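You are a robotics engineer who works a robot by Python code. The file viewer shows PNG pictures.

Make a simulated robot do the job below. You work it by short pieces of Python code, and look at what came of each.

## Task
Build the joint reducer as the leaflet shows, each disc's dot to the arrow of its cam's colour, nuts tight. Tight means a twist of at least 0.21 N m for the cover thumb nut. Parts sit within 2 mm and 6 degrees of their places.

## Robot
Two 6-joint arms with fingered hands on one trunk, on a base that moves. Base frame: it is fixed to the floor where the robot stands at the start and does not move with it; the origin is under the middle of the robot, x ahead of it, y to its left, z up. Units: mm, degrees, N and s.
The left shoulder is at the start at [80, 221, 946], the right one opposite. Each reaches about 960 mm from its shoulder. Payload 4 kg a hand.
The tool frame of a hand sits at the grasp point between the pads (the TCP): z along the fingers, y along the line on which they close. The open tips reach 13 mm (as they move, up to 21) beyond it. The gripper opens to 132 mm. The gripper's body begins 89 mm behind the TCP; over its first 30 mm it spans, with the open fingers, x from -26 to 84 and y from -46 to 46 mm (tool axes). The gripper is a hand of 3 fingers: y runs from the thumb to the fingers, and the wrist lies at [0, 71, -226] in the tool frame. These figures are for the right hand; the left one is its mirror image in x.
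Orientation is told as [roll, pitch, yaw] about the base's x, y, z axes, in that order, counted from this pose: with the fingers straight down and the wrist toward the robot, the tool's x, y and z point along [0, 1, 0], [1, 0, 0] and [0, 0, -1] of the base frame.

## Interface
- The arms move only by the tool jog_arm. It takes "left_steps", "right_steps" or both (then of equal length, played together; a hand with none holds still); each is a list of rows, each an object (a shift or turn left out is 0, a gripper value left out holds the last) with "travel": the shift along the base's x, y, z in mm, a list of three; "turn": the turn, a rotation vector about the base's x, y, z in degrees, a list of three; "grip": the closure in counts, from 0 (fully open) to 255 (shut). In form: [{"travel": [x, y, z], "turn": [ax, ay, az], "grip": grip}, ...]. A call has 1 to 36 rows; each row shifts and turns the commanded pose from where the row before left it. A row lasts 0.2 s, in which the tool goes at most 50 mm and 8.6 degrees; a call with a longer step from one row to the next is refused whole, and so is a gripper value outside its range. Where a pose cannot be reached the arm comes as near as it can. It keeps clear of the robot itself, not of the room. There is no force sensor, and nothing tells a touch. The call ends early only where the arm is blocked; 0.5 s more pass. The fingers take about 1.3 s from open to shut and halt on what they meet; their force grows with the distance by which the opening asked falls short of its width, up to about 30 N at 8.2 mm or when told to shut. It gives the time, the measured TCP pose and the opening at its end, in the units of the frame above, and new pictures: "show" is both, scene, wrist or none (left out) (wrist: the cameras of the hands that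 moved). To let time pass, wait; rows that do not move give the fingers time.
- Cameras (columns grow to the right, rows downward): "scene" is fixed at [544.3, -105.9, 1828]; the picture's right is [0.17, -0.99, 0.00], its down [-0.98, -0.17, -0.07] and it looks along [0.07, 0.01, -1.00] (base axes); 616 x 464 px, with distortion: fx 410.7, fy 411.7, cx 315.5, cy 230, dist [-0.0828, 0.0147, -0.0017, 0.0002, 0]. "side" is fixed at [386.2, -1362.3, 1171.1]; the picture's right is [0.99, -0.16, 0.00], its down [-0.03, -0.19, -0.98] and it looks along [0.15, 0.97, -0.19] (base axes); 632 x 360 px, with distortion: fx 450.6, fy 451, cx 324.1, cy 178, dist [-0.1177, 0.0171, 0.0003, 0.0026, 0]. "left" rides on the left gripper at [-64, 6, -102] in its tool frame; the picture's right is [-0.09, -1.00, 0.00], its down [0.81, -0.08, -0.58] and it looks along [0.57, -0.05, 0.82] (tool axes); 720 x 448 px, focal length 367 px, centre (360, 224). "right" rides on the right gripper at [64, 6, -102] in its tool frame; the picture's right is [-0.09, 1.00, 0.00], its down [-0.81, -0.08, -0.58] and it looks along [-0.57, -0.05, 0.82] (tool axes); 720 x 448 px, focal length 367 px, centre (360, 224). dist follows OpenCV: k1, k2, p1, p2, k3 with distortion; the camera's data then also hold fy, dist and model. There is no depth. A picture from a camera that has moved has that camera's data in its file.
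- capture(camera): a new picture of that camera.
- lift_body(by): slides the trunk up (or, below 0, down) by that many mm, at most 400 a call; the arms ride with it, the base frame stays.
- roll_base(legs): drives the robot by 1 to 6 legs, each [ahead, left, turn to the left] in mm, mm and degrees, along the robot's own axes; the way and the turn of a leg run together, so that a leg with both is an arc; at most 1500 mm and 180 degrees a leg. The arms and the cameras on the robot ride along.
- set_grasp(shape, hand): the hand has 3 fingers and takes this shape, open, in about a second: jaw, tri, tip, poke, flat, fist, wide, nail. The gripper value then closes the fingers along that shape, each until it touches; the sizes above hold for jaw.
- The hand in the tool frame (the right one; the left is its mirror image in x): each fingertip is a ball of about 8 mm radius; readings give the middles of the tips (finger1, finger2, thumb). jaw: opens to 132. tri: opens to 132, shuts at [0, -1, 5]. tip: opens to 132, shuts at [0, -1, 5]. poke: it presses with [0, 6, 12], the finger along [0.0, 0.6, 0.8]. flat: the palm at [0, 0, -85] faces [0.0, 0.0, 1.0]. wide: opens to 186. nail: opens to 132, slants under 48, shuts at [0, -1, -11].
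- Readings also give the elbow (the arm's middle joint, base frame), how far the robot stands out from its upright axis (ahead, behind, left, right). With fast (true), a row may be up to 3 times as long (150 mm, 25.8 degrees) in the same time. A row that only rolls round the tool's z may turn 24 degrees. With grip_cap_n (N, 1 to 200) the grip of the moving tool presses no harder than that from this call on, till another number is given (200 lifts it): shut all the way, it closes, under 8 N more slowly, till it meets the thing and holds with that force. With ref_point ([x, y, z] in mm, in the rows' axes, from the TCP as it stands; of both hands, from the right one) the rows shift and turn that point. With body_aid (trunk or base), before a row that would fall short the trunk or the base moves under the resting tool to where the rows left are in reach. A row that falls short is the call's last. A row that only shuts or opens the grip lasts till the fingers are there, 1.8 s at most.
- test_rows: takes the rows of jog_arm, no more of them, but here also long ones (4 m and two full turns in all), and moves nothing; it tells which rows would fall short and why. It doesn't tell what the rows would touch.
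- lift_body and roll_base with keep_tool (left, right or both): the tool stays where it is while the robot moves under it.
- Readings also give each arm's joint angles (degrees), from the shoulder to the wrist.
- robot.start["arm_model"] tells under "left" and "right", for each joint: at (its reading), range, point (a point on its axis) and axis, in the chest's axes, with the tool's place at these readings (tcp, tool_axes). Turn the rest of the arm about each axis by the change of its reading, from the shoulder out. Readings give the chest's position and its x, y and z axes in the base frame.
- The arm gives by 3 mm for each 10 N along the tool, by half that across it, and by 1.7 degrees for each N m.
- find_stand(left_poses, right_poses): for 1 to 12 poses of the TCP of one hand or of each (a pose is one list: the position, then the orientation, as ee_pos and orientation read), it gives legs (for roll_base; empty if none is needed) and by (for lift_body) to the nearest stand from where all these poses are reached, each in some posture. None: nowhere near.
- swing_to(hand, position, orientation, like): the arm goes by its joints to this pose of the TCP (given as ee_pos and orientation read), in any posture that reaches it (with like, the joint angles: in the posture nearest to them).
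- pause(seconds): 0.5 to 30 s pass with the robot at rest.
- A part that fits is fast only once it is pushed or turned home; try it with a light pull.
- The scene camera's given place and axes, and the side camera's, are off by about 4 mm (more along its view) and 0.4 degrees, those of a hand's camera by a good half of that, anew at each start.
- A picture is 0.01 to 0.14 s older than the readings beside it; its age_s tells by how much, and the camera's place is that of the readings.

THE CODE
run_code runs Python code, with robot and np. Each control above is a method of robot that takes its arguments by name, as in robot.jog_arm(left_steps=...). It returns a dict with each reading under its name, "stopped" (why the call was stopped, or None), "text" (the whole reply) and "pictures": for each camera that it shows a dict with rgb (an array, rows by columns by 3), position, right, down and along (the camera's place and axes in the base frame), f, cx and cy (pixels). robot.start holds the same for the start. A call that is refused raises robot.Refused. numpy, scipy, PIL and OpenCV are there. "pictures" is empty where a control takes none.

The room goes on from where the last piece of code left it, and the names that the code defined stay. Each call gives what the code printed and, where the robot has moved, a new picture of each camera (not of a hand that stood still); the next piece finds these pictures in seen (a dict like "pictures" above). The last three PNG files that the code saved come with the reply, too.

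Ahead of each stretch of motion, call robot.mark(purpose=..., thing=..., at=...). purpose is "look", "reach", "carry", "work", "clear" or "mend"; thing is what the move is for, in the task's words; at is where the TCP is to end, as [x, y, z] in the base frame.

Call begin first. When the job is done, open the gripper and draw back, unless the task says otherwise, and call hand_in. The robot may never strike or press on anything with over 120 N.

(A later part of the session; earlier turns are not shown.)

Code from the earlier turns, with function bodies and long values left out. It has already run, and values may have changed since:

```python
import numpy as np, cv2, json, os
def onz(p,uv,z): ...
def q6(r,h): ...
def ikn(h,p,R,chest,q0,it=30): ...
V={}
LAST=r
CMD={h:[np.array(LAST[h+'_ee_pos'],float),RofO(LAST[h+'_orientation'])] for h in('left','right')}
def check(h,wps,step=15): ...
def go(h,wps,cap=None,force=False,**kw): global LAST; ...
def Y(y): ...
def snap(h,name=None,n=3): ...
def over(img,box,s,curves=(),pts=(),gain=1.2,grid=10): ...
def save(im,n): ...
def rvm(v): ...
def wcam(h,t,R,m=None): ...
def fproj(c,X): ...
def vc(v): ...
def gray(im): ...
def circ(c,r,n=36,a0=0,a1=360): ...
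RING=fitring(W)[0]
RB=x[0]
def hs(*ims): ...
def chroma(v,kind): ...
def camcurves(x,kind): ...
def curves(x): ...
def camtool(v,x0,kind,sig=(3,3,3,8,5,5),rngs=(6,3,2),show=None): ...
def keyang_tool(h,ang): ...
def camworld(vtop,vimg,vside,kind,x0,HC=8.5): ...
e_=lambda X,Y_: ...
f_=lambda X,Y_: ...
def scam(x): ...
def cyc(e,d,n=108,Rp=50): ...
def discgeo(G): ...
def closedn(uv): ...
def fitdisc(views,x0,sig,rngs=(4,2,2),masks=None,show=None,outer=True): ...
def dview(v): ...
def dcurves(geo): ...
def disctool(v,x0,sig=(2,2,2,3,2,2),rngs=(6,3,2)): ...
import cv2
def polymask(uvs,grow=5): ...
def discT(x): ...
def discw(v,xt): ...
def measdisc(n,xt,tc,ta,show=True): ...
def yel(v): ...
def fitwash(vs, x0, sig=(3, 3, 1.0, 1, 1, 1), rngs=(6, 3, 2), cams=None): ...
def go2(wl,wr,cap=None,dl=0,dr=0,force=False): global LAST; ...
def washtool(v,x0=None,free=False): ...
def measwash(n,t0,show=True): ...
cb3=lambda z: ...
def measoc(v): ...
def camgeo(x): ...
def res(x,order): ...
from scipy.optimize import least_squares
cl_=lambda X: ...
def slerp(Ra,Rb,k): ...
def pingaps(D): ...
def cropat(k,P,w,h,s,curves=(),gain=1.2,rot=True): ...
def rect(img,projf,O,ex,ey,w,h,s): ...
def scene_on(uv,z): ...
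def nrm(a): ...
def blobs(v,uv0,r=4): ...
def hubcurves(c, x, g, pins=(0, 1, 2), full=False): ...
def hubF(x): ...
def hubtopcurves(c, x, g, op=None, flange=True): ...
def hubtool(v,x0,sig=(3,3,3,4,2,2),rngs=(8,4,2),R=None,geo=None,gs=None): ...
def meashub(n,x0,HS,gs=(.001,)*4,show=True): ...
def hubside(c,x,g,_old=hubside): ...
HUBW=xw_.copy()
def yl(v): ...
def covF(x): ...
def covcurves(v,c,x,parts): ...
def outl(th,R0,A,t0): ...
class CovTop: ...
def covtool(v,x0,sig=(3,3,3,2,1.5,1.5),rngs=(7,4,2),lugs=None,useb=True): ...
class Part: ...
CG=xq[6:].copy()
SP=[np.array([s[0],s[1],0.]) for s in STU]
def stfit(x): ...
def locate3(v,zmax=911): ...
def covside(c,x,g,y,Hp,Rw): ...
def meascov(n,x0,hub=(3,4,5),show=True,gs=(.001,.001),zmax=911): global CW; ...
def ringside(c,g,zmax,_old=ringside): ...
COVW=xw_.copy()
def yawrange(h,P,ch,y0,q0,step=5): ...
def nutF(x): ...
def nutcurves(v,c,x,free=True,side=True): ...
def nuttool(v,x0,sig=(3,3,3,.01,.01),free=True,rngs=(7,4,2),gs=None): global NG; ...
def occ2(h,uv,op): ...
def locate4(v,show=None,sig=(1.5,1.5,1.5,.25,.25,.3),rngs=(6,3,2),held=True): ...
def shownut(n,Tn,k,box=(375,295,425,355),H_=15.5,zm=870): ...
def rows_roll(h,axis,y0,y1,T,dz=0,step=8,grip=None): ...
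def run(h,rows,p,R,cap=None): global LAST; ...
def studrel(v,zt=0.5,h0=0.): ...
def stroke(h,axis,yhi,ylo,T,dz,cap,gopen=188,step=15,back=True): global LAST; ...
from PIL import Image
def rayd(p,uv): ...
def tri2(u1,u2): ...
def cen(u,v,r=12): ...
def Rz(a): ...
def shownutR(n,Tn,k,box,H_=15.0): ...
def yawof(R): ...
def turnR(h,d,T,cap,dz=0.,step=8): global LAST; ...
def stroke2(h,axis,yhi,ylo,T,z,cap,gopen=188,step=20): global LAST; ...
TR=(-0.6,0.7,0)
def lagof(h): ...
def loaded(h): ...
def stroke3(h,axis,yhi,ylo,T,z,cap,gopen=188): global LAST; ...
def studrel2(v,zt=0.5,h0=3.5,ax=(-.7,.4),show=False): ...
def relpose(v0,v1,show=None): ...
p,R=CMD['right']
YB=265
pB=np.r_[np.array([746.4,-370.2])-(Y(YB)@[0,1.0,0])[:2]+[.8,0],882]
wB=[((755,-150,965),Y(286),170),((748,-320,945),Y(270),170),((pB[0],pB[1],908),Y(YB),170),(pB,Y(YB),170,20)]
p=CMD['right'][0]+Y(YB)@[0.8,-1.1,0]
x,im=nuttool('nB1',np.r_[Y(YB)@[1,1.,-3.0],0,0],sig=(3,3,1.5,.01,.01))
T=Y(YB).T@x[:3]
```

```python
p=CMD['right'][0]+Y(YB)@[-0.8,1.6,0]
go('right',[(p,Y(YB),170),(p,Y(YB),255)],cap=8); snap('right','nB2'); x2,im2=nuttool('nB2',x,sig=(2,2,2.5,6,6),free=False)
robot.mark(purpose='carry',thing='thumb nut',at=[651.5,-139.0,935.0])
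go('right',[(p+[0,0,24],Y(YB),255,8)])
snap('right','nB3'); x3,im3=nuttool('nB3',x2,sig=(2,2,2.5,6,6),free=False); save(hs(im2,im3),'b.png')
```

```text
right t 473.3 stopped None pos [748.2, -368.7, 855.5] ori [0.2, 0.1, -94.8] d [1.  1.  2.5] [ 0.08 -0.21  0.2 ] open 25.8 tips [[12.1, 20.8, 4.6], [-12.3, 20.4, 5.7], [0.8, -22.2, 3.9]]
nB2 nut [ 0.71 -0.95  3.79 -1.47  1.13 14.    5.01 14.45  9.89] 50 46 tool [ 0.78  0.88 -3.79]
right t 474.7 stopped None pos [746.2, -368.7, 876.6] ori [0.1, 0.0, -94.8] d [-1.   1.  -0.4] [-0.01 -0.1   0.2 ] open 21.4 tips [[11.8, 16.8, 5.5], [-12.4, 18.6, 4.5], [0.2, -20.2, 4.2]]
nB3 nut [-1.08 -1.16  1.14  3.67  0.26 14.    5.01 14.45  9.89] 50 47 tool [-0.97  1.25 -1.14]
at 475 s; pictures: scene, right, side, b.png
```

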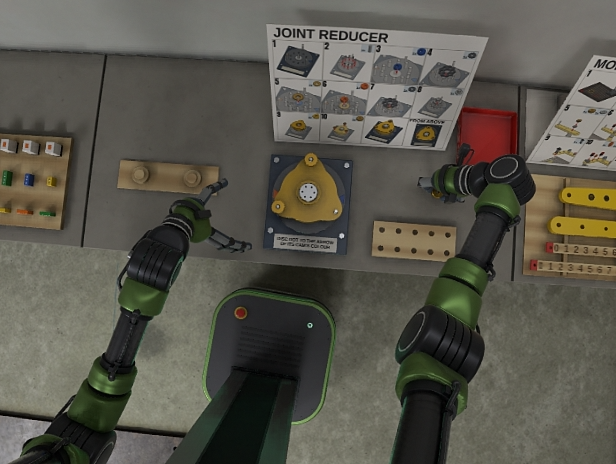

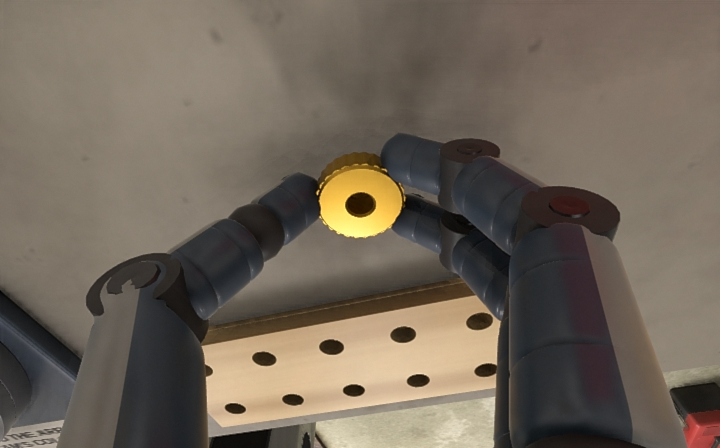

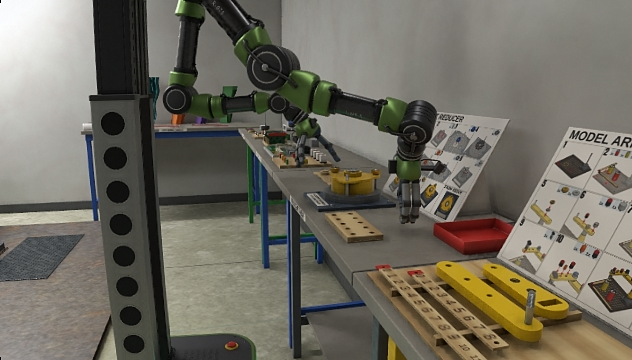

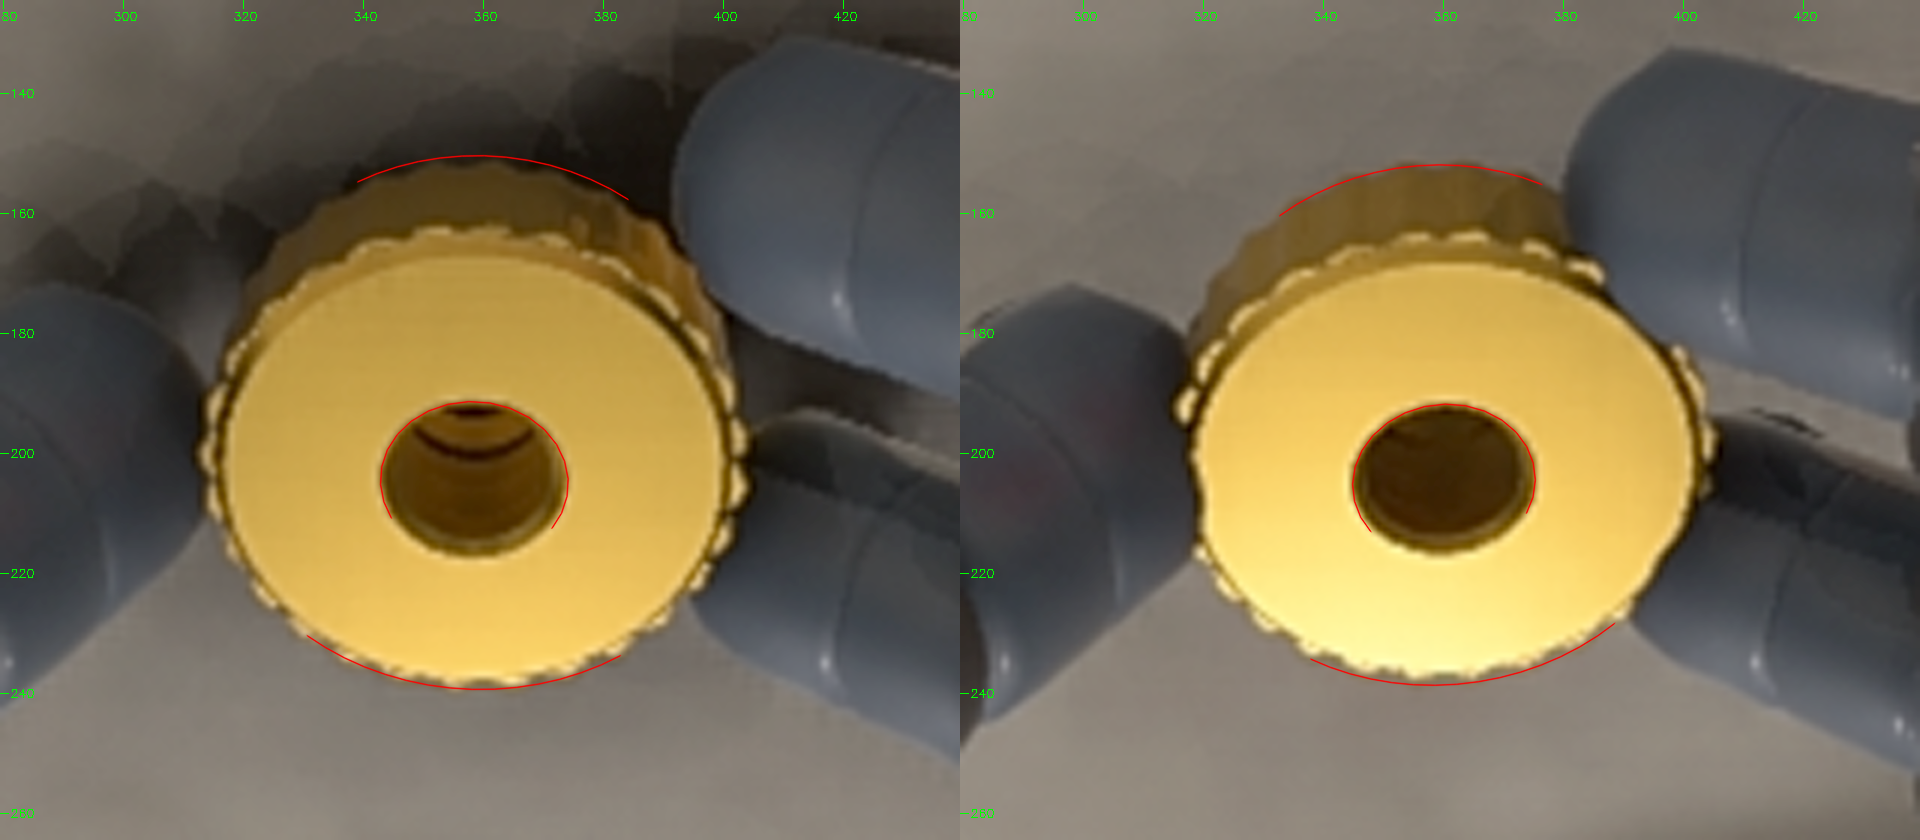

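```python
snap('right','nB4',n=8)
def st(v,lo,hi,box=(340,185,380,222),k=16):
    a=gray(V[v]['rgb'])[box[1]:box[3],box[0]:box[2]]; a=np.clip((a-lo)/(hi-lo),0,1)*255; return cv2.resize(a.astype(np.uint8),None,fx=k,fy=k,interpolation=cv2.INTER_CUBIC)
Image.fromarray(np.hstack([st('nB2',5,70),st('nB4',5,55),st('nA7',5,90)])).save('a.png')
x4,im=nuttool('nB4',x3,sig=(2,2,2.5,8,8),free=False,rngs=(4,3,2,2))
```

```text
nB4 nut [-1.12 -1.16  1.05  3.76  0.3  14.    5.01 14.45  9.89] 50 48 tool [-1.01  1.25 -1.05]
at 475 s; pictures: a.png
```

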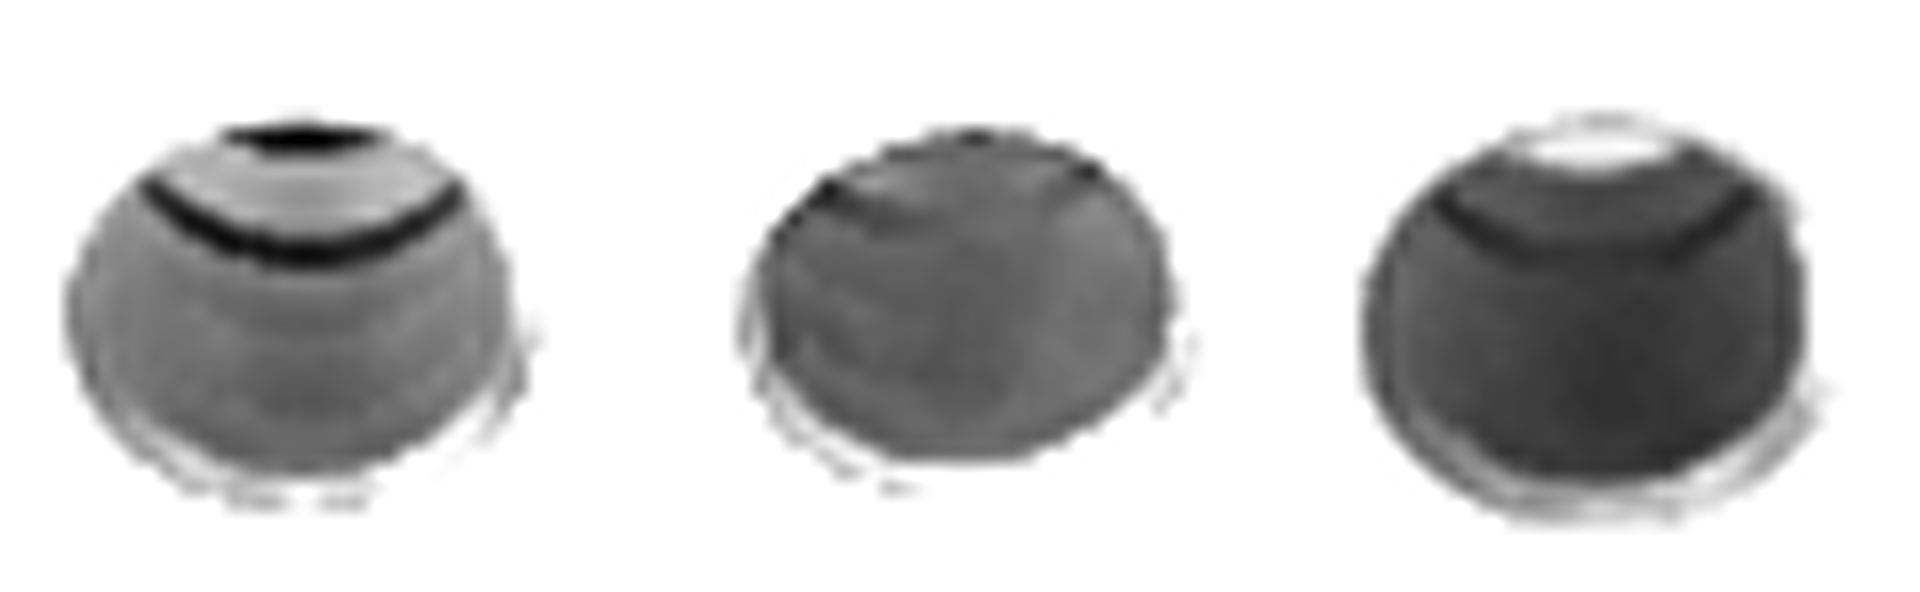

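```python
RB_=rvm([-2.7,1.1,0])@Y(YB); ch=LAST['chest position']; q=q6(LAST,'right'); q1=q.copy()
for y in list(range(290,195,-10)):
    q,e,mg=ikn('right',np.array([651.5,-139,934.]),Y(y),ch,q,60); q1,e1,mg1=ikn('right',np.array([651.5,-139,934.]),Rz(y-YB)@RB_,ch,q1,60); print(y,q.round(),round(e,2),round(mg,1),'| tilted',q1.round(),round(mg1,1))
for y in range(295,340,5):
    q,e,mg=ikn('right',np.array([651.5,-139,934.]),Y(y),ch,q if y>295 else q6(LAST,'right'),80); print(y,q.round(),round(e,2),round(mg,1))
```

```text
290 [  -2.   12.   86.   40. -107.   81.] 0.0 7.7 | tilted [  -4.   12.   86.   37. -107.   82.] 7.9
280 [  -2.   10.   88.   41. -102.   89.] 0.01 13.4 | tilted [  -3.   10.   88.   38. -102.   90.] 13.3
270 [ -2.   8.  91.  40. -96.  97.] 0.01 19.3 | tilted [ -3.   9.  90.  37. -96.  99.] 18.9
260 [ -2.   6.  93.  39. -90. 105.] 0.01 25.4 | tilted [ -3.   7.  92.  36. -90. 107.] 24.6
250 [ -2.   4.  95.  37. -84. 113.] 0.01 31.5 | tilted [ -4.   6.  94.  34. -85. 115.] 30.2
240 [ -3.   3.  97.  33. -78. 122.] 0.01 37.4 | tilted [ -4.   4.  96.  31. -79. 124.] 35.6
230 [ -4.   1.  99.  29. -72. 132.] 0.02 39.7 | tilted [ -5.   3.  97.  27. -74. 134.] 37.8
220 [ -6.   0. 100.  23. -67. 143.] 0.03 28.9 | tilted [ -6.   2.  99.  22. -70. 145.] 27.3
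210 [ -7.  -1. 101.  16. -64. 155.] 0.03 17.0 | tilted [ -8.   1. 100.  15. -67. 156.] 15.9
200 [ -9.  -1. 102.   8. -61. 168.] 0.03 4.2 | tilted [ -9.   0. 100.   8. -64. 168.] 3.8
295 [  -2.   13.   84.   39. -110.   77.] 0.0 4.9
300 [  -3.   14.   83.   38. -113.   73.] 0.0 2.3
305 [  -3.   15.   82.   37. -115.   69.] 0.0 -0.3
310 [  -3.   15.   81.   36. -118.   64.] 0.0 -2.7
315 [  -4.   16.   80.   34. -120.   60.] 0.0 -5.0
320 [  -4.   17.   79.   32. -122.   55.] 0.0 -7.2
325 [  -5.   18.   78.   30. -124.   51.] 0.0 -9.3
330 [  -6.   18.   77.   28. -126.   46.] 0.0 -11.1
335 [  -6.   19.   76.   25. -128.   41.] 0.0 -12.9
at 475 s; pictures: none, as the robot has not moved
```

```python
YS=293; RS=Rz(YS-YB)@RB_; TnB=np.array([-0.6,1.2,-0.7])
S2=SP[2][:2]+[0.4,-0.6]
p=CMD['right'][0]; ph=np.r_[S2-(RS@TnB)[:2]+[0.3,0.3],953.6]
go('right',[((735,-345,925),Rz(4)@RB_,255,28),((695,-250,962),Rz(14)@RB_,255,36),((ph[0]+7,ph[1]-18,964),Rz(25)@RB_,255,36),((ph[0],ph[1],961),RS,255,20),(ph,RS,255,5)])
snap('right','nB5'); snap('left','nB5m'); shownutR('nB5',TnB,2,(246,268,306,328))
cR=vc('nB5'); save(over(V['nB5']['rgb'],(0,0,720,448),2,[fproj(cR,circ(SP[k]+[0,0,z],3.9,20,0,359)) for k in range(3) for z in(873.6,935.5)],grid=0),'a.png')
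```

```text
right t 478.1 stopped None pos [653.3, -135.8, 952.9] ori [-1.0, -2.5, -67.2] d [ 1.3  1.7 -0.7] [ 0.21  0.24 -0.23] open 21.4 tips [[11.8, 16.8, 5.5], [-12.0, 18.5, 5.1], [0.4, -19.5, 3.8]]
nB5 dpose [-0.14  0.   -1.23 -0.05  0.62 -0.02] 108 72 vs cmd [ 0.75  0.67 -1.78]
nB5m dpose [-0.51 -1.34 -1.03 -0.4  -0.18  0.38] 282 182 vs cmd [-4.63  1.13  0.53]
nut bottom - stud [1.45 0.37 2.09] in tool [1.48 0.22] gap to cover 20.29
at 478 s; pictures: scene, right, side, b.png, a.png
```

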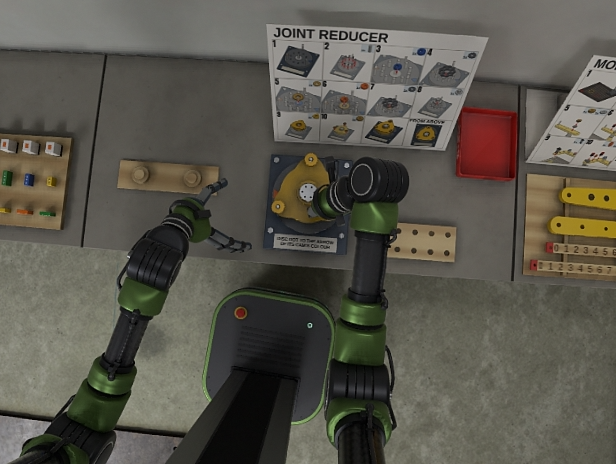

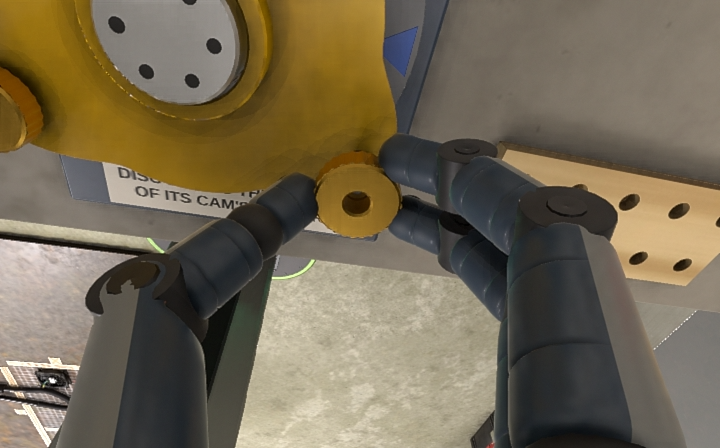

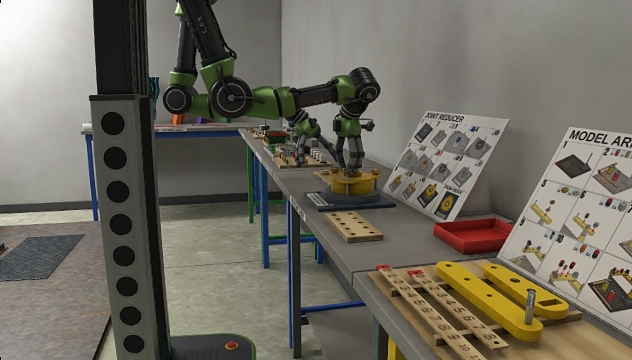

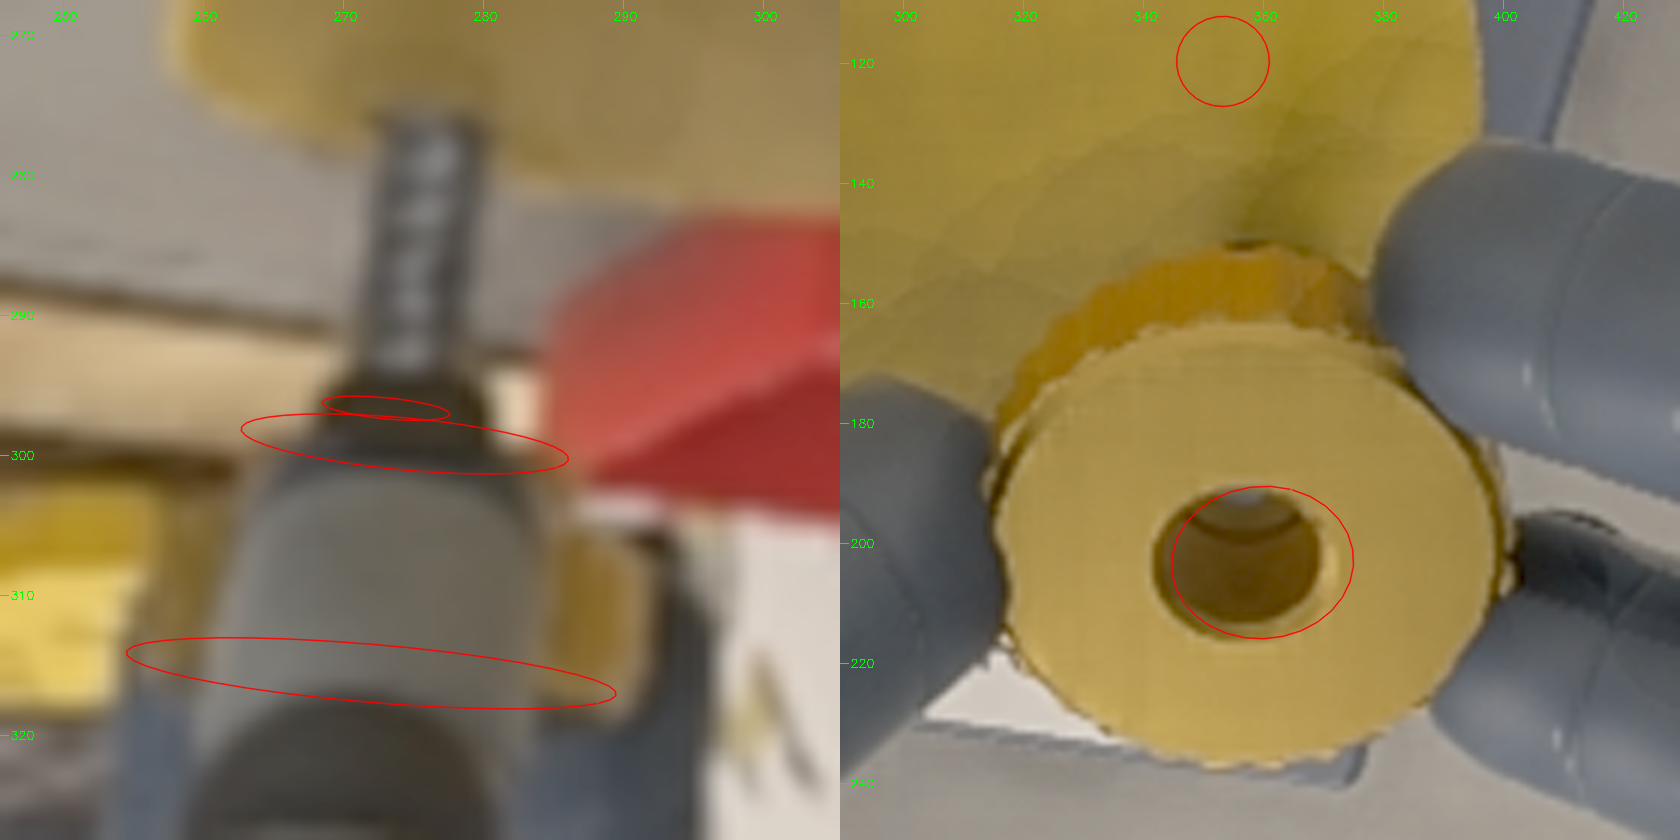

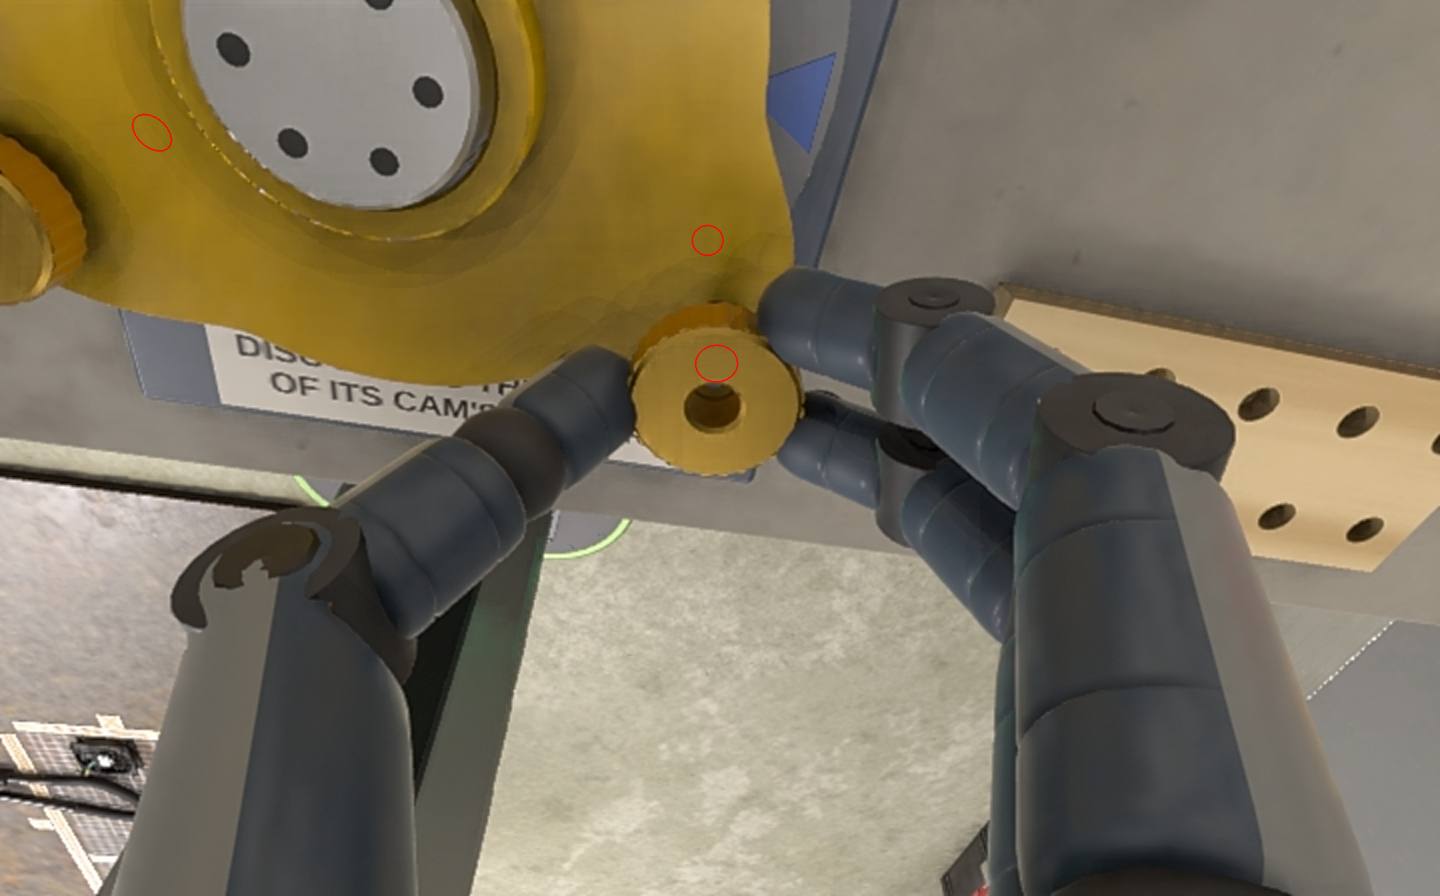

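```python
snap('right','nB6',n=8)
def st2(v,lo,hi,box=(338,185,378,222),k=16):
    a=gray(V[v]['rgb'])[box[1]:box[3],box[0]:box[2]]; a=np.clip((a-lo)/(hi-lo),0,1)*255; return cv2.resize(a.astype(np.uint8),None,fx=k,fy=k,interpolation=cv2.INTER_CUBIC)
Image.fromarray(np.hstack([st2('nB2',5,110),st2('nB6',25,150),st2('nA10',25,110)])).save('a.png')
save(over(V['nB6']['rgb'],(300,135,415,250),8,[],gain=1.2,grid=10),'b.png')
x4,im=nuttool('nB6',np.r_[RS@[-1,.3,-1],0,0],sig=(2,2,2.5,8,8),free=False,rngs=(3,2,2)); save(im,'c.png')
```

```text
nB6 nut [-1.030e+00 -4.500e-01 -1.000e-02 -3.610e+00 -3.200e-01  1.400e+01
  5.010e+00  1.445e+01  9.890e+00] 50 37 tool [-1.13  0.01  0.03]
at 478 s; pictures: a.png, b.png, c.png
```

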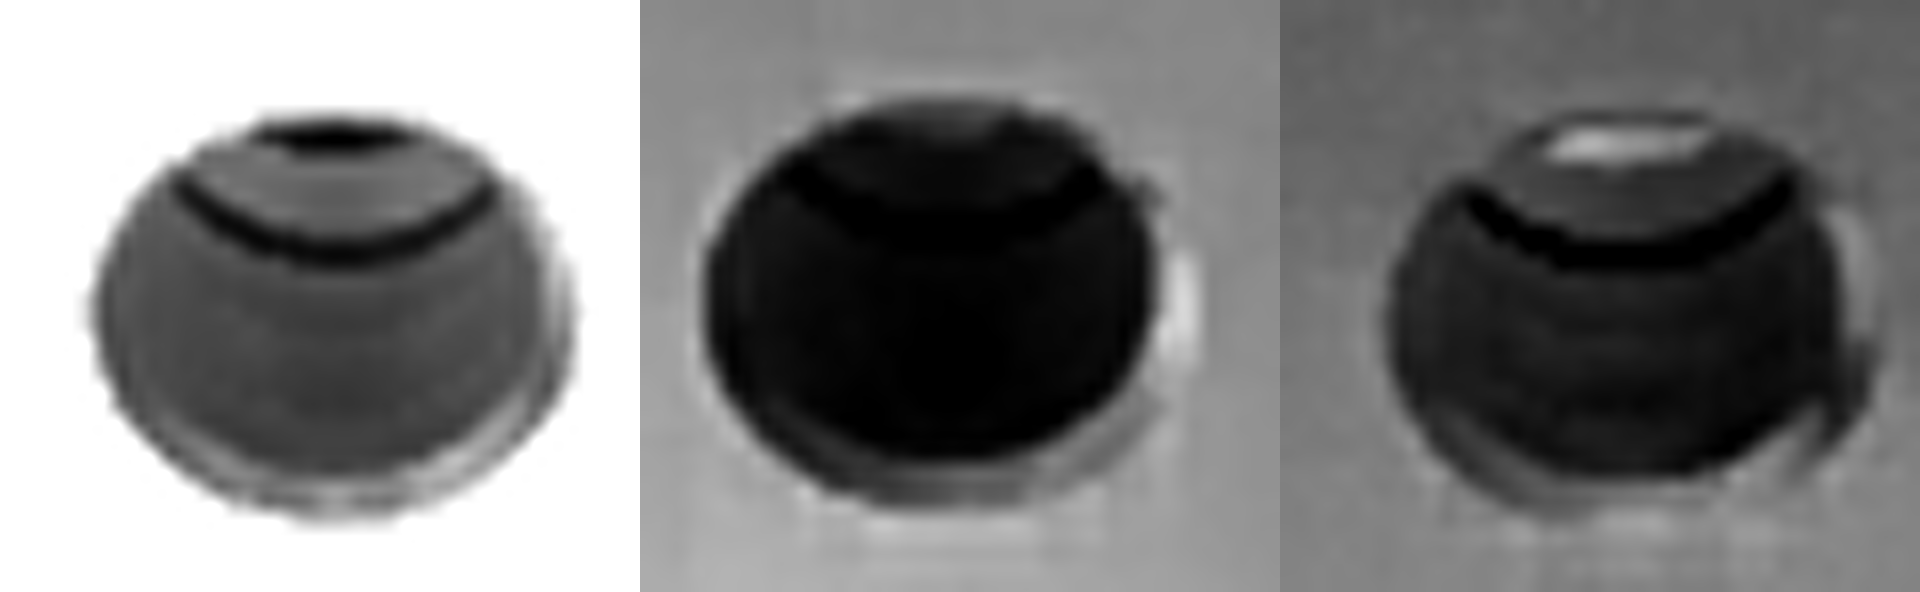

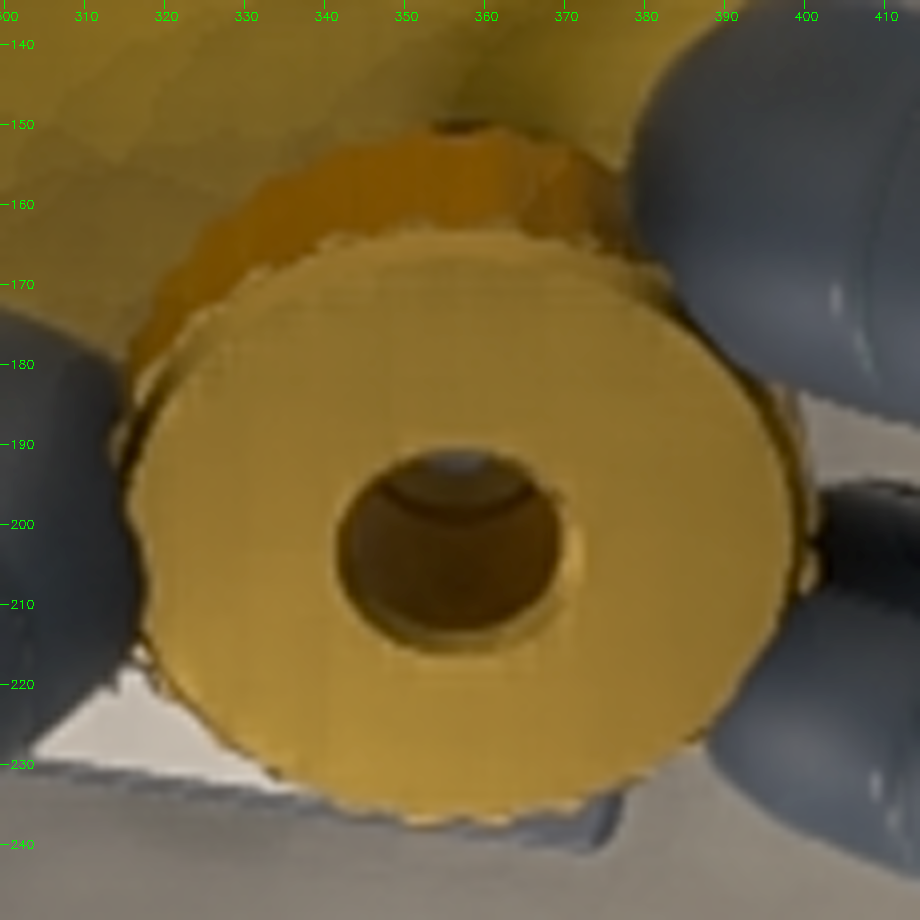

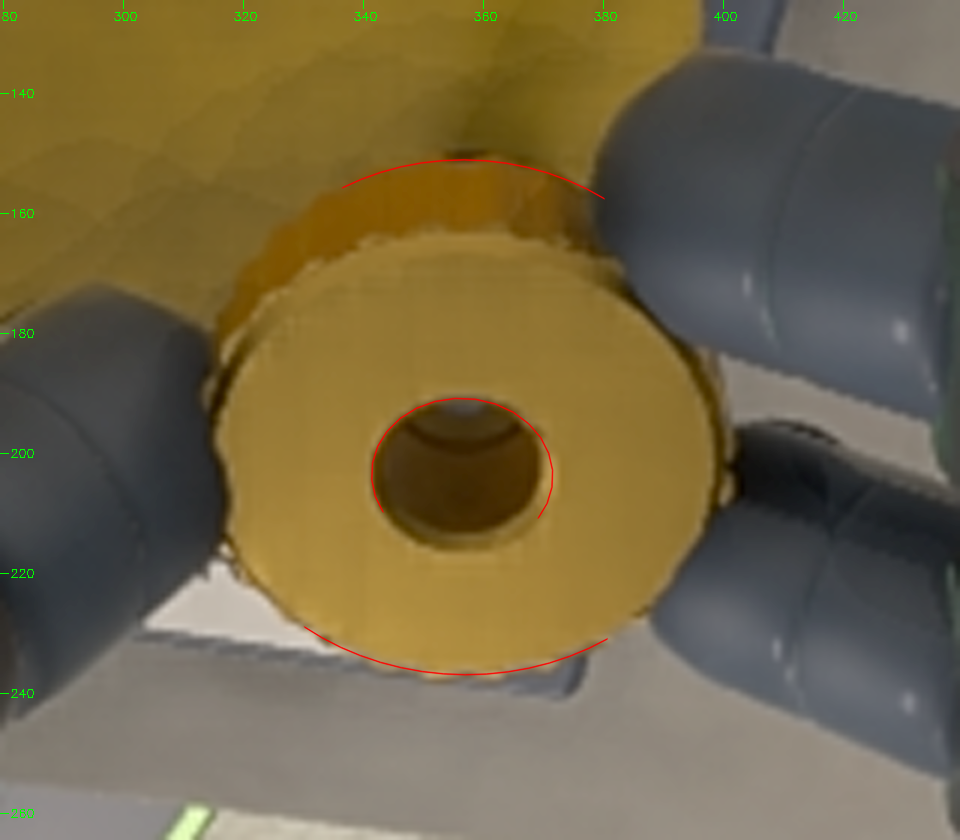

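```python
TnB=np.array([-0.7,0.1,-0.5]); Tb=TnB+[0,0,15]
p,R=CMD['right']; pb=p+R@Tb+[-1.3,-0.55,0]; RS=Y(YS); p2=pb-RS@Tb
go('right',[(p2,RS,255)])
snap('right','nB7',n=5); snap('left','nB7m'); shownutR('nB7',TnB,2,(246,268,306,328))
```

```text
right t 478.8 stopped None pos [651.3, -139.3, 953.7] ori [0.0, -0.1, -67.3] d [ 0.6 -0.5  0.1] [-0.09 -0.04 -0.3 ] open 21.4 tips [[11.8, 16.8, 5.5], [-12.0, 18.5, 5.1], [0.4, -19.5, 3.8]]
nB7 dpose [-0.04  0.32 -1.19  0.12  0.26  0.05] 98 68 vs cmd [ 0.41 -0.3  -0.87]
nB7m dpose [-0.58 -1.24 -0.9  -0.38 -0.19  0.38] 282 181 vs cmd [-4.79  1.08  0.71]
nut bottom - stud [-0.64 -0.94  2.76] in tool [-0.95  0.62] gap to cover 20.96
at 479 s; pictures: scene, side, b.png
```

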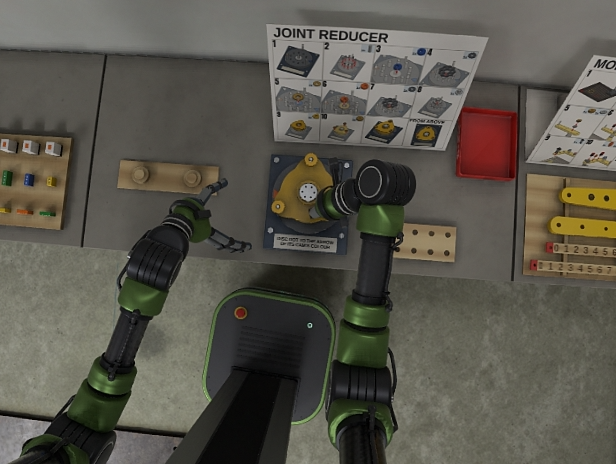

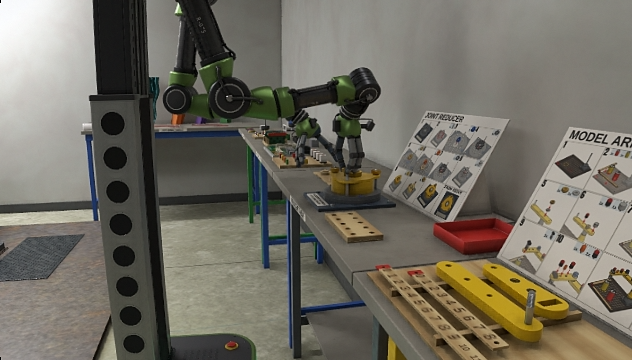

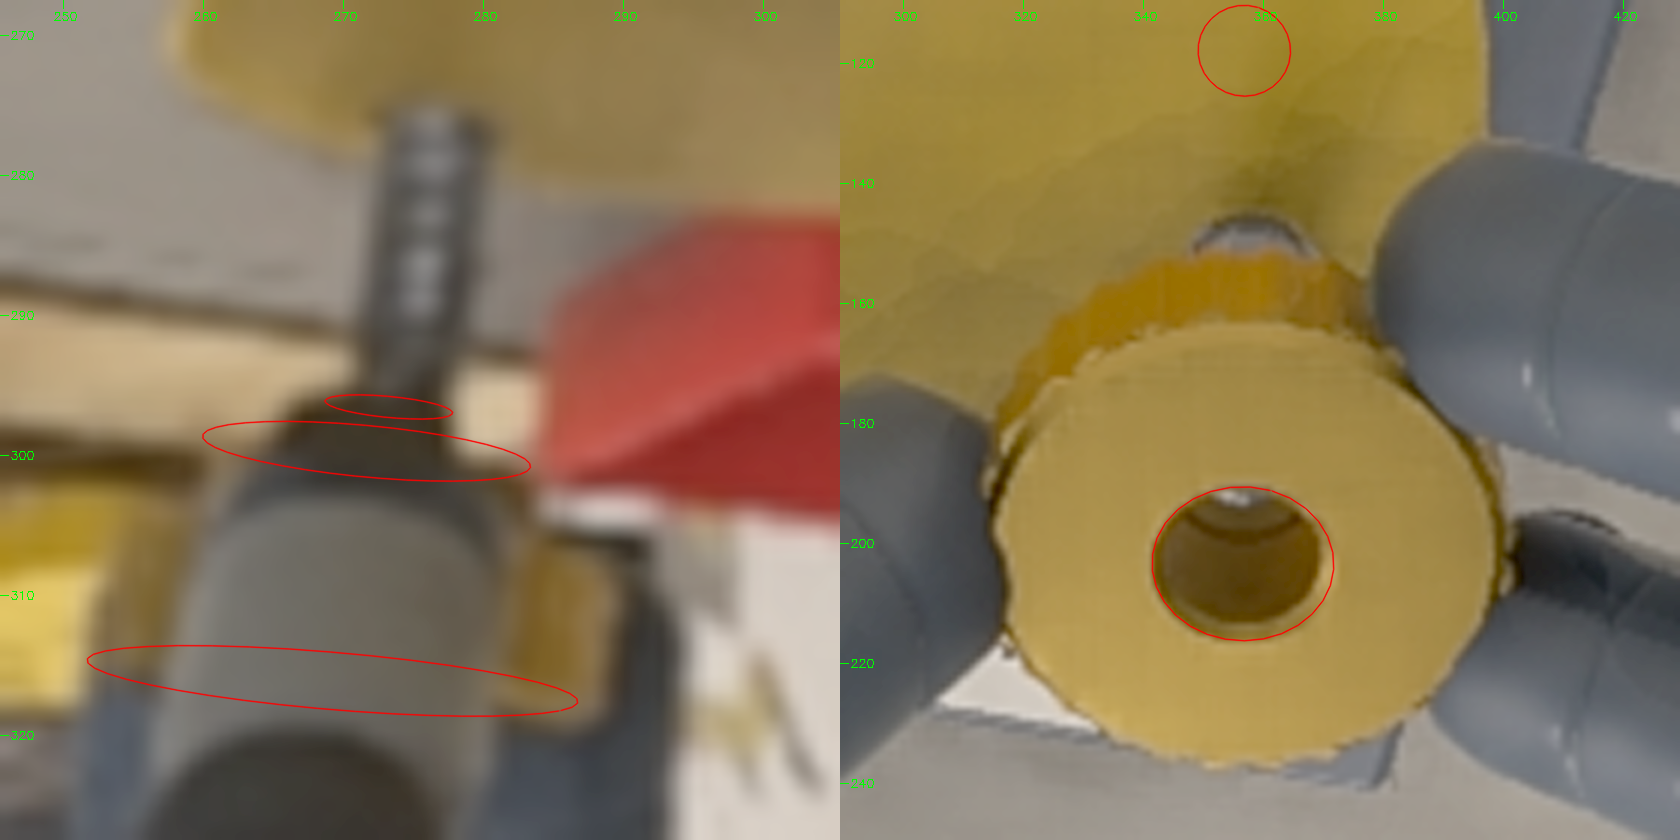

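```python
p=CMD['right'][0]+[0.75,-0.1,-1.0]
go('right',[(p,RS,255),(p+[0,0,-6],RS,255,2)],ease=False)
snap('right','nB8'); snap('left','nB8m'); shownutR('nB8',TnB,2,(246,263,306,323))
```

```text
right t 479.9 stopped None pos [651.6, -138.0, 945.9] ori [0.1, -0.2, -67.3] d [ 0.1  0.9 -0.7] [-0.15 -0.17 -0.3 ] open 21.4 tips [[11.8, 16.8, 5.5], [-12.0, 18.5, 5.1], [0.4, -19.5, 3.8]]
nB8 dpose [-0.57 -0.03 -0.36  0.    0.58  0.08] 106 69 vs cmd [-0.44 -0.51 -0.73]
nB8m dpose [-0.9  -1.48 -1.01 -0.38 -0.22  0.5 ] 281 173 vs cmd [-4.97  1.04  0.56]
nut bottom - stud [-0.73 -1.26 -4.09] in tool [-1.16  0.88] gap to cover 14.11
at 480 s; pictures: scene, right, side, b.png
```

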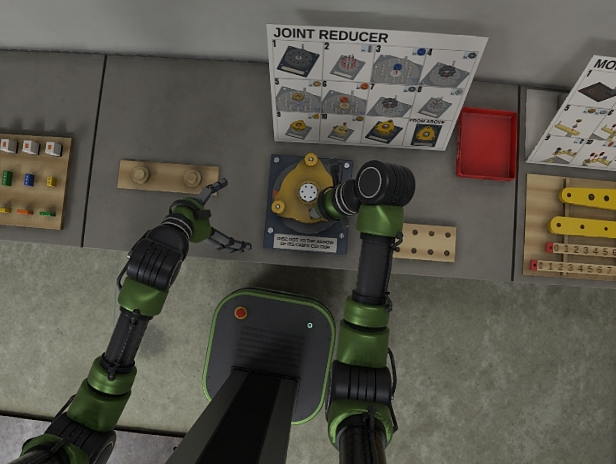

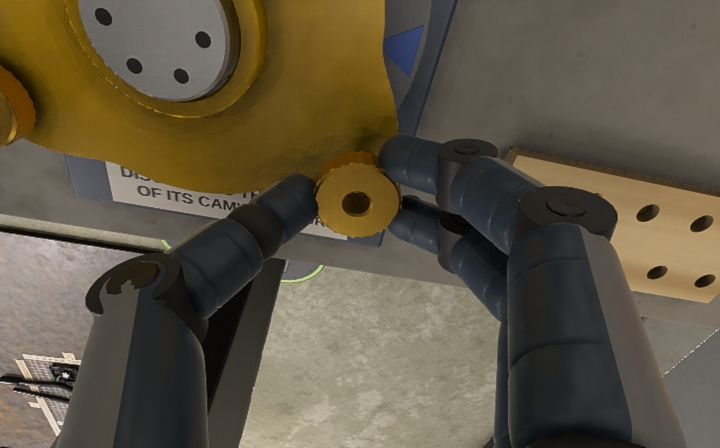

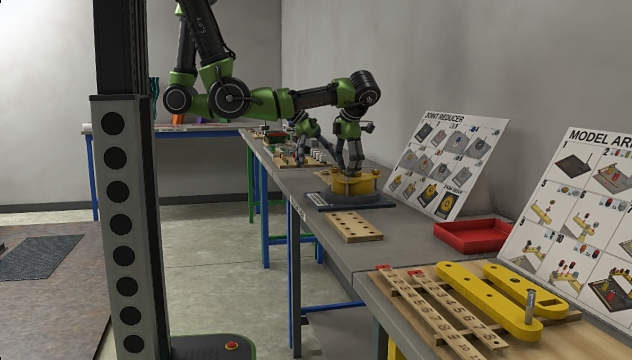

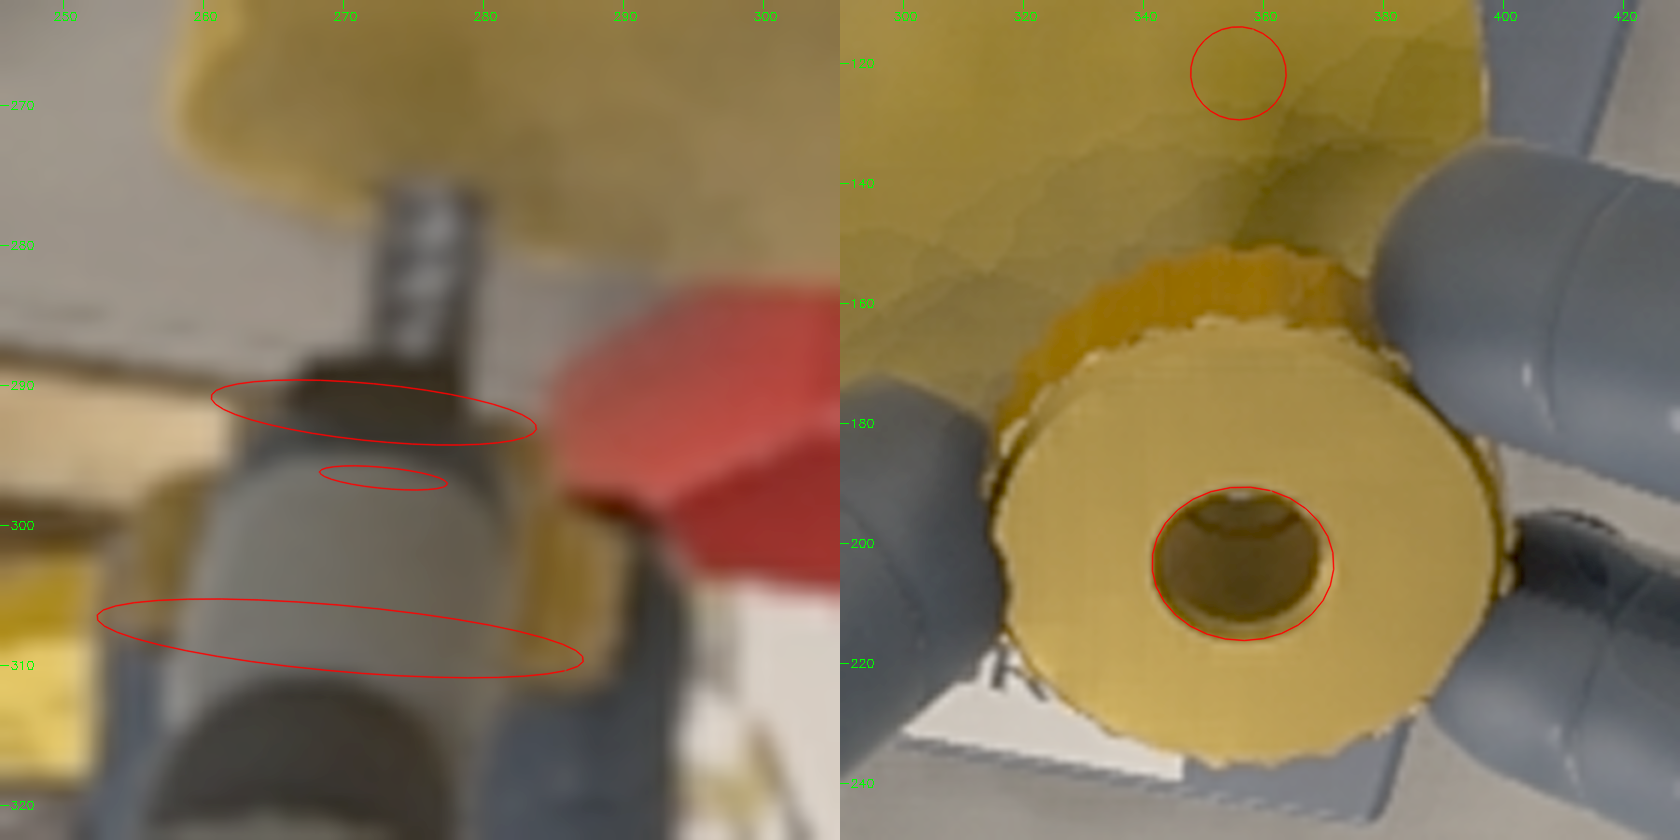

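```python
p=CMD['right'][0].copy(); p[2]=934.6
go('right',[(p,RS,255,3)],ease=False)
snap('right','nB9'); x,im=studrel('nB9',zt=-0.5); save(im,'a.png'); x,im=studrel2('nB9',zt=-.5,h0=-.4)
```

```text
right t 481.1 stopped None pos [651.8, -138.5, 936.6] ori [0.1, -0.2, -67.4] d [0.3 0.4 2. ] [-0.15 -0.17 -0.4 ] open 21.2 tips [[11.8, 16.8, 5.5], [-12.2, 16.9, 3.4], [0.4, -19.5, 3.8]]
nB9 stud over nut top 1.42 axis in tool [-14.19  -9.71] [ 3.67 14.45  5.  ] 19 11
nB9 stud over nut top -0.4 axis in tool [-0.76 -0.21] 34 30
at 481 s; pictures: scene, right, side, a.png
```

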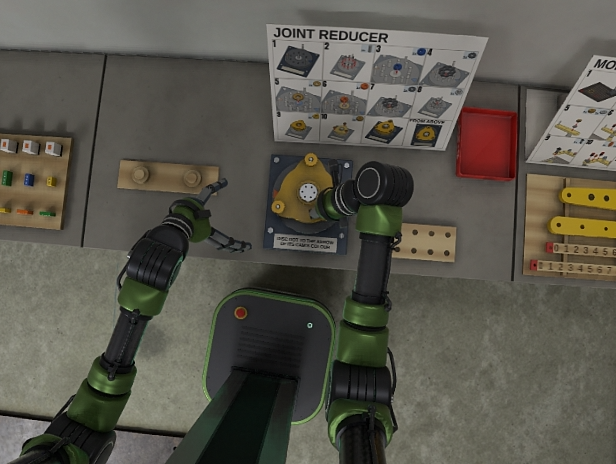

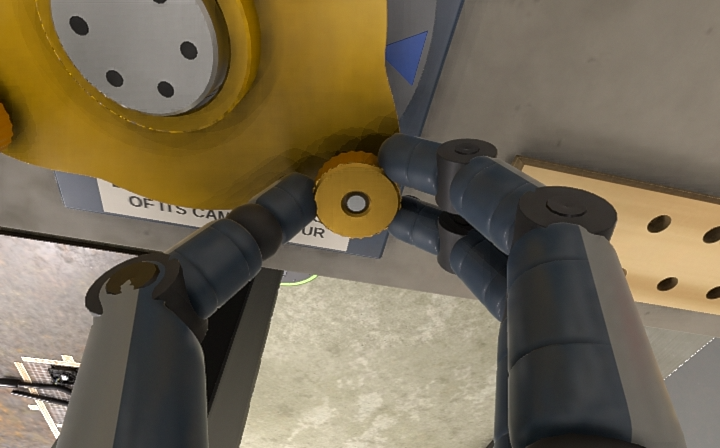

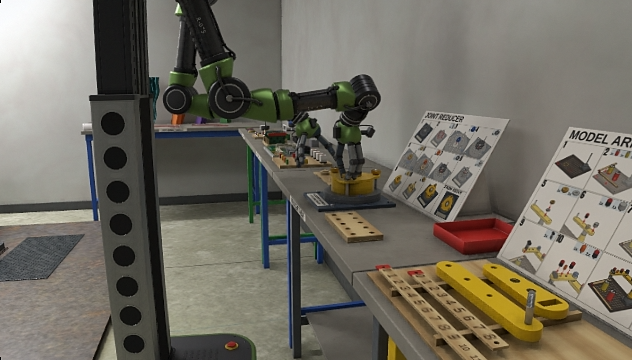

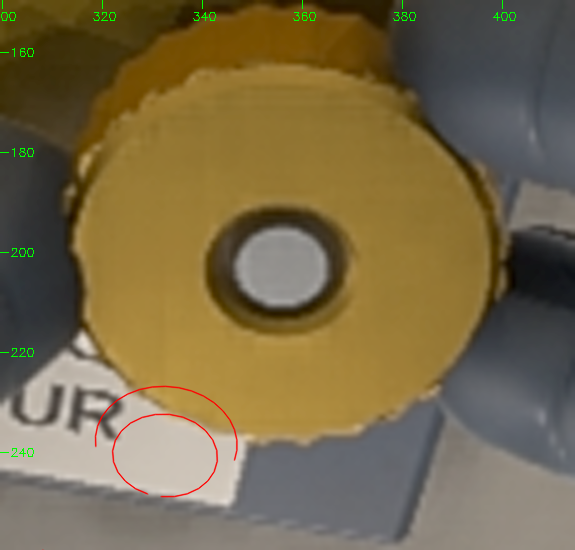

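```python
robot.mark(purpose='work',thing='thumb nut',at=[651.5,-139.0,932.5])
p,R=CMD['right']; AX2=(p+R@[-.76,-.1,0])[:2]; print(AX2)
turnR('right',-90,(-.7,0.1,0),10,step=8.2)
snap('right','sB0'); x,im=studrel2('sB0',zt=-.5,h0=-.1); ims=[im]; hh=x[2]; totB=90
for i,z in zip((1,2,3),(935.2,934.9,934.6)):
    if np.hypot(*lagof('right')[0][:2])>3.5 or LAST['stopped']: break
    stroke2('right',AX2,296,203,TR,z,12); totB+=93
    snap('right',f'sB{i}'); x,im=studrel2(f'sB{i}',zt=-0.3,h0=hh+.32); ims.append(im); hh=x[2]
save(hs(*ims),'a.png')
```

```text
[ 650.74336898 -139.10075968]
right t 484.0 stopped None pos [651.3, -139.2, 935.7] ori [0.0, 0.2, -156.9] d [0.1 0.7 1.1] [ 0.08 -0.18  0.1 ] open 19.7 tips [[12.1, 16.2, 4.4], [-12.2, 16.9, 3.4], [0.1, -20.4, 5.4]]
sB0 stud over nut top -0.13 axis in tool [-0.86 -0.45] 34 28
right t 489.7 stopped None pos [653.1, -139.3, 934.1] ori [-0.1, 0.3, -157.0] d [ 1.5  0.1 -1.1] [ 0.21 -0.24  0.  ] open 21.6 tips [[12.1, 16.9, 4.7], [-12.4, 17.2, 5.1], [-0.1, -19.9, 4.4]]
sB1 stud over nut top 0.27 axis in tool [-0.31  0.02] 34 31
right t 495.3 stopped None pos [653.5, -138.2, 933.3] ori [0.0, 0.0, -157.1] d [ 1.9  1.2 -1.6] [ 0.   0.  -0.1] open 21.8 tips [[11.5, 17.2, 5.5], [-11.8, 18.7, 5.4], [0.3, -18.4, 3.2]]
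sB2 stud over nut top 0.71 axis in tool [-0.71  0.76] 34 32
right t 500.9 stopped None pos [651.8, -139.0, 934.1] ori [0.0, 0.1, -157.2] d [ 0.2  0.4 -0.5] [ 0.04 -0.09 -0.2 ] open 20.5 tips [[13.0, 17.0, 4.5], [-12.4, 17.7, 5.2], [0.1, -19.2, 3.7]]
sB3 stud over nut top 1.04 axis in tool [-0.36  0.04] 34 33
at 501 s; pictures: scene, right, side, a.png
```

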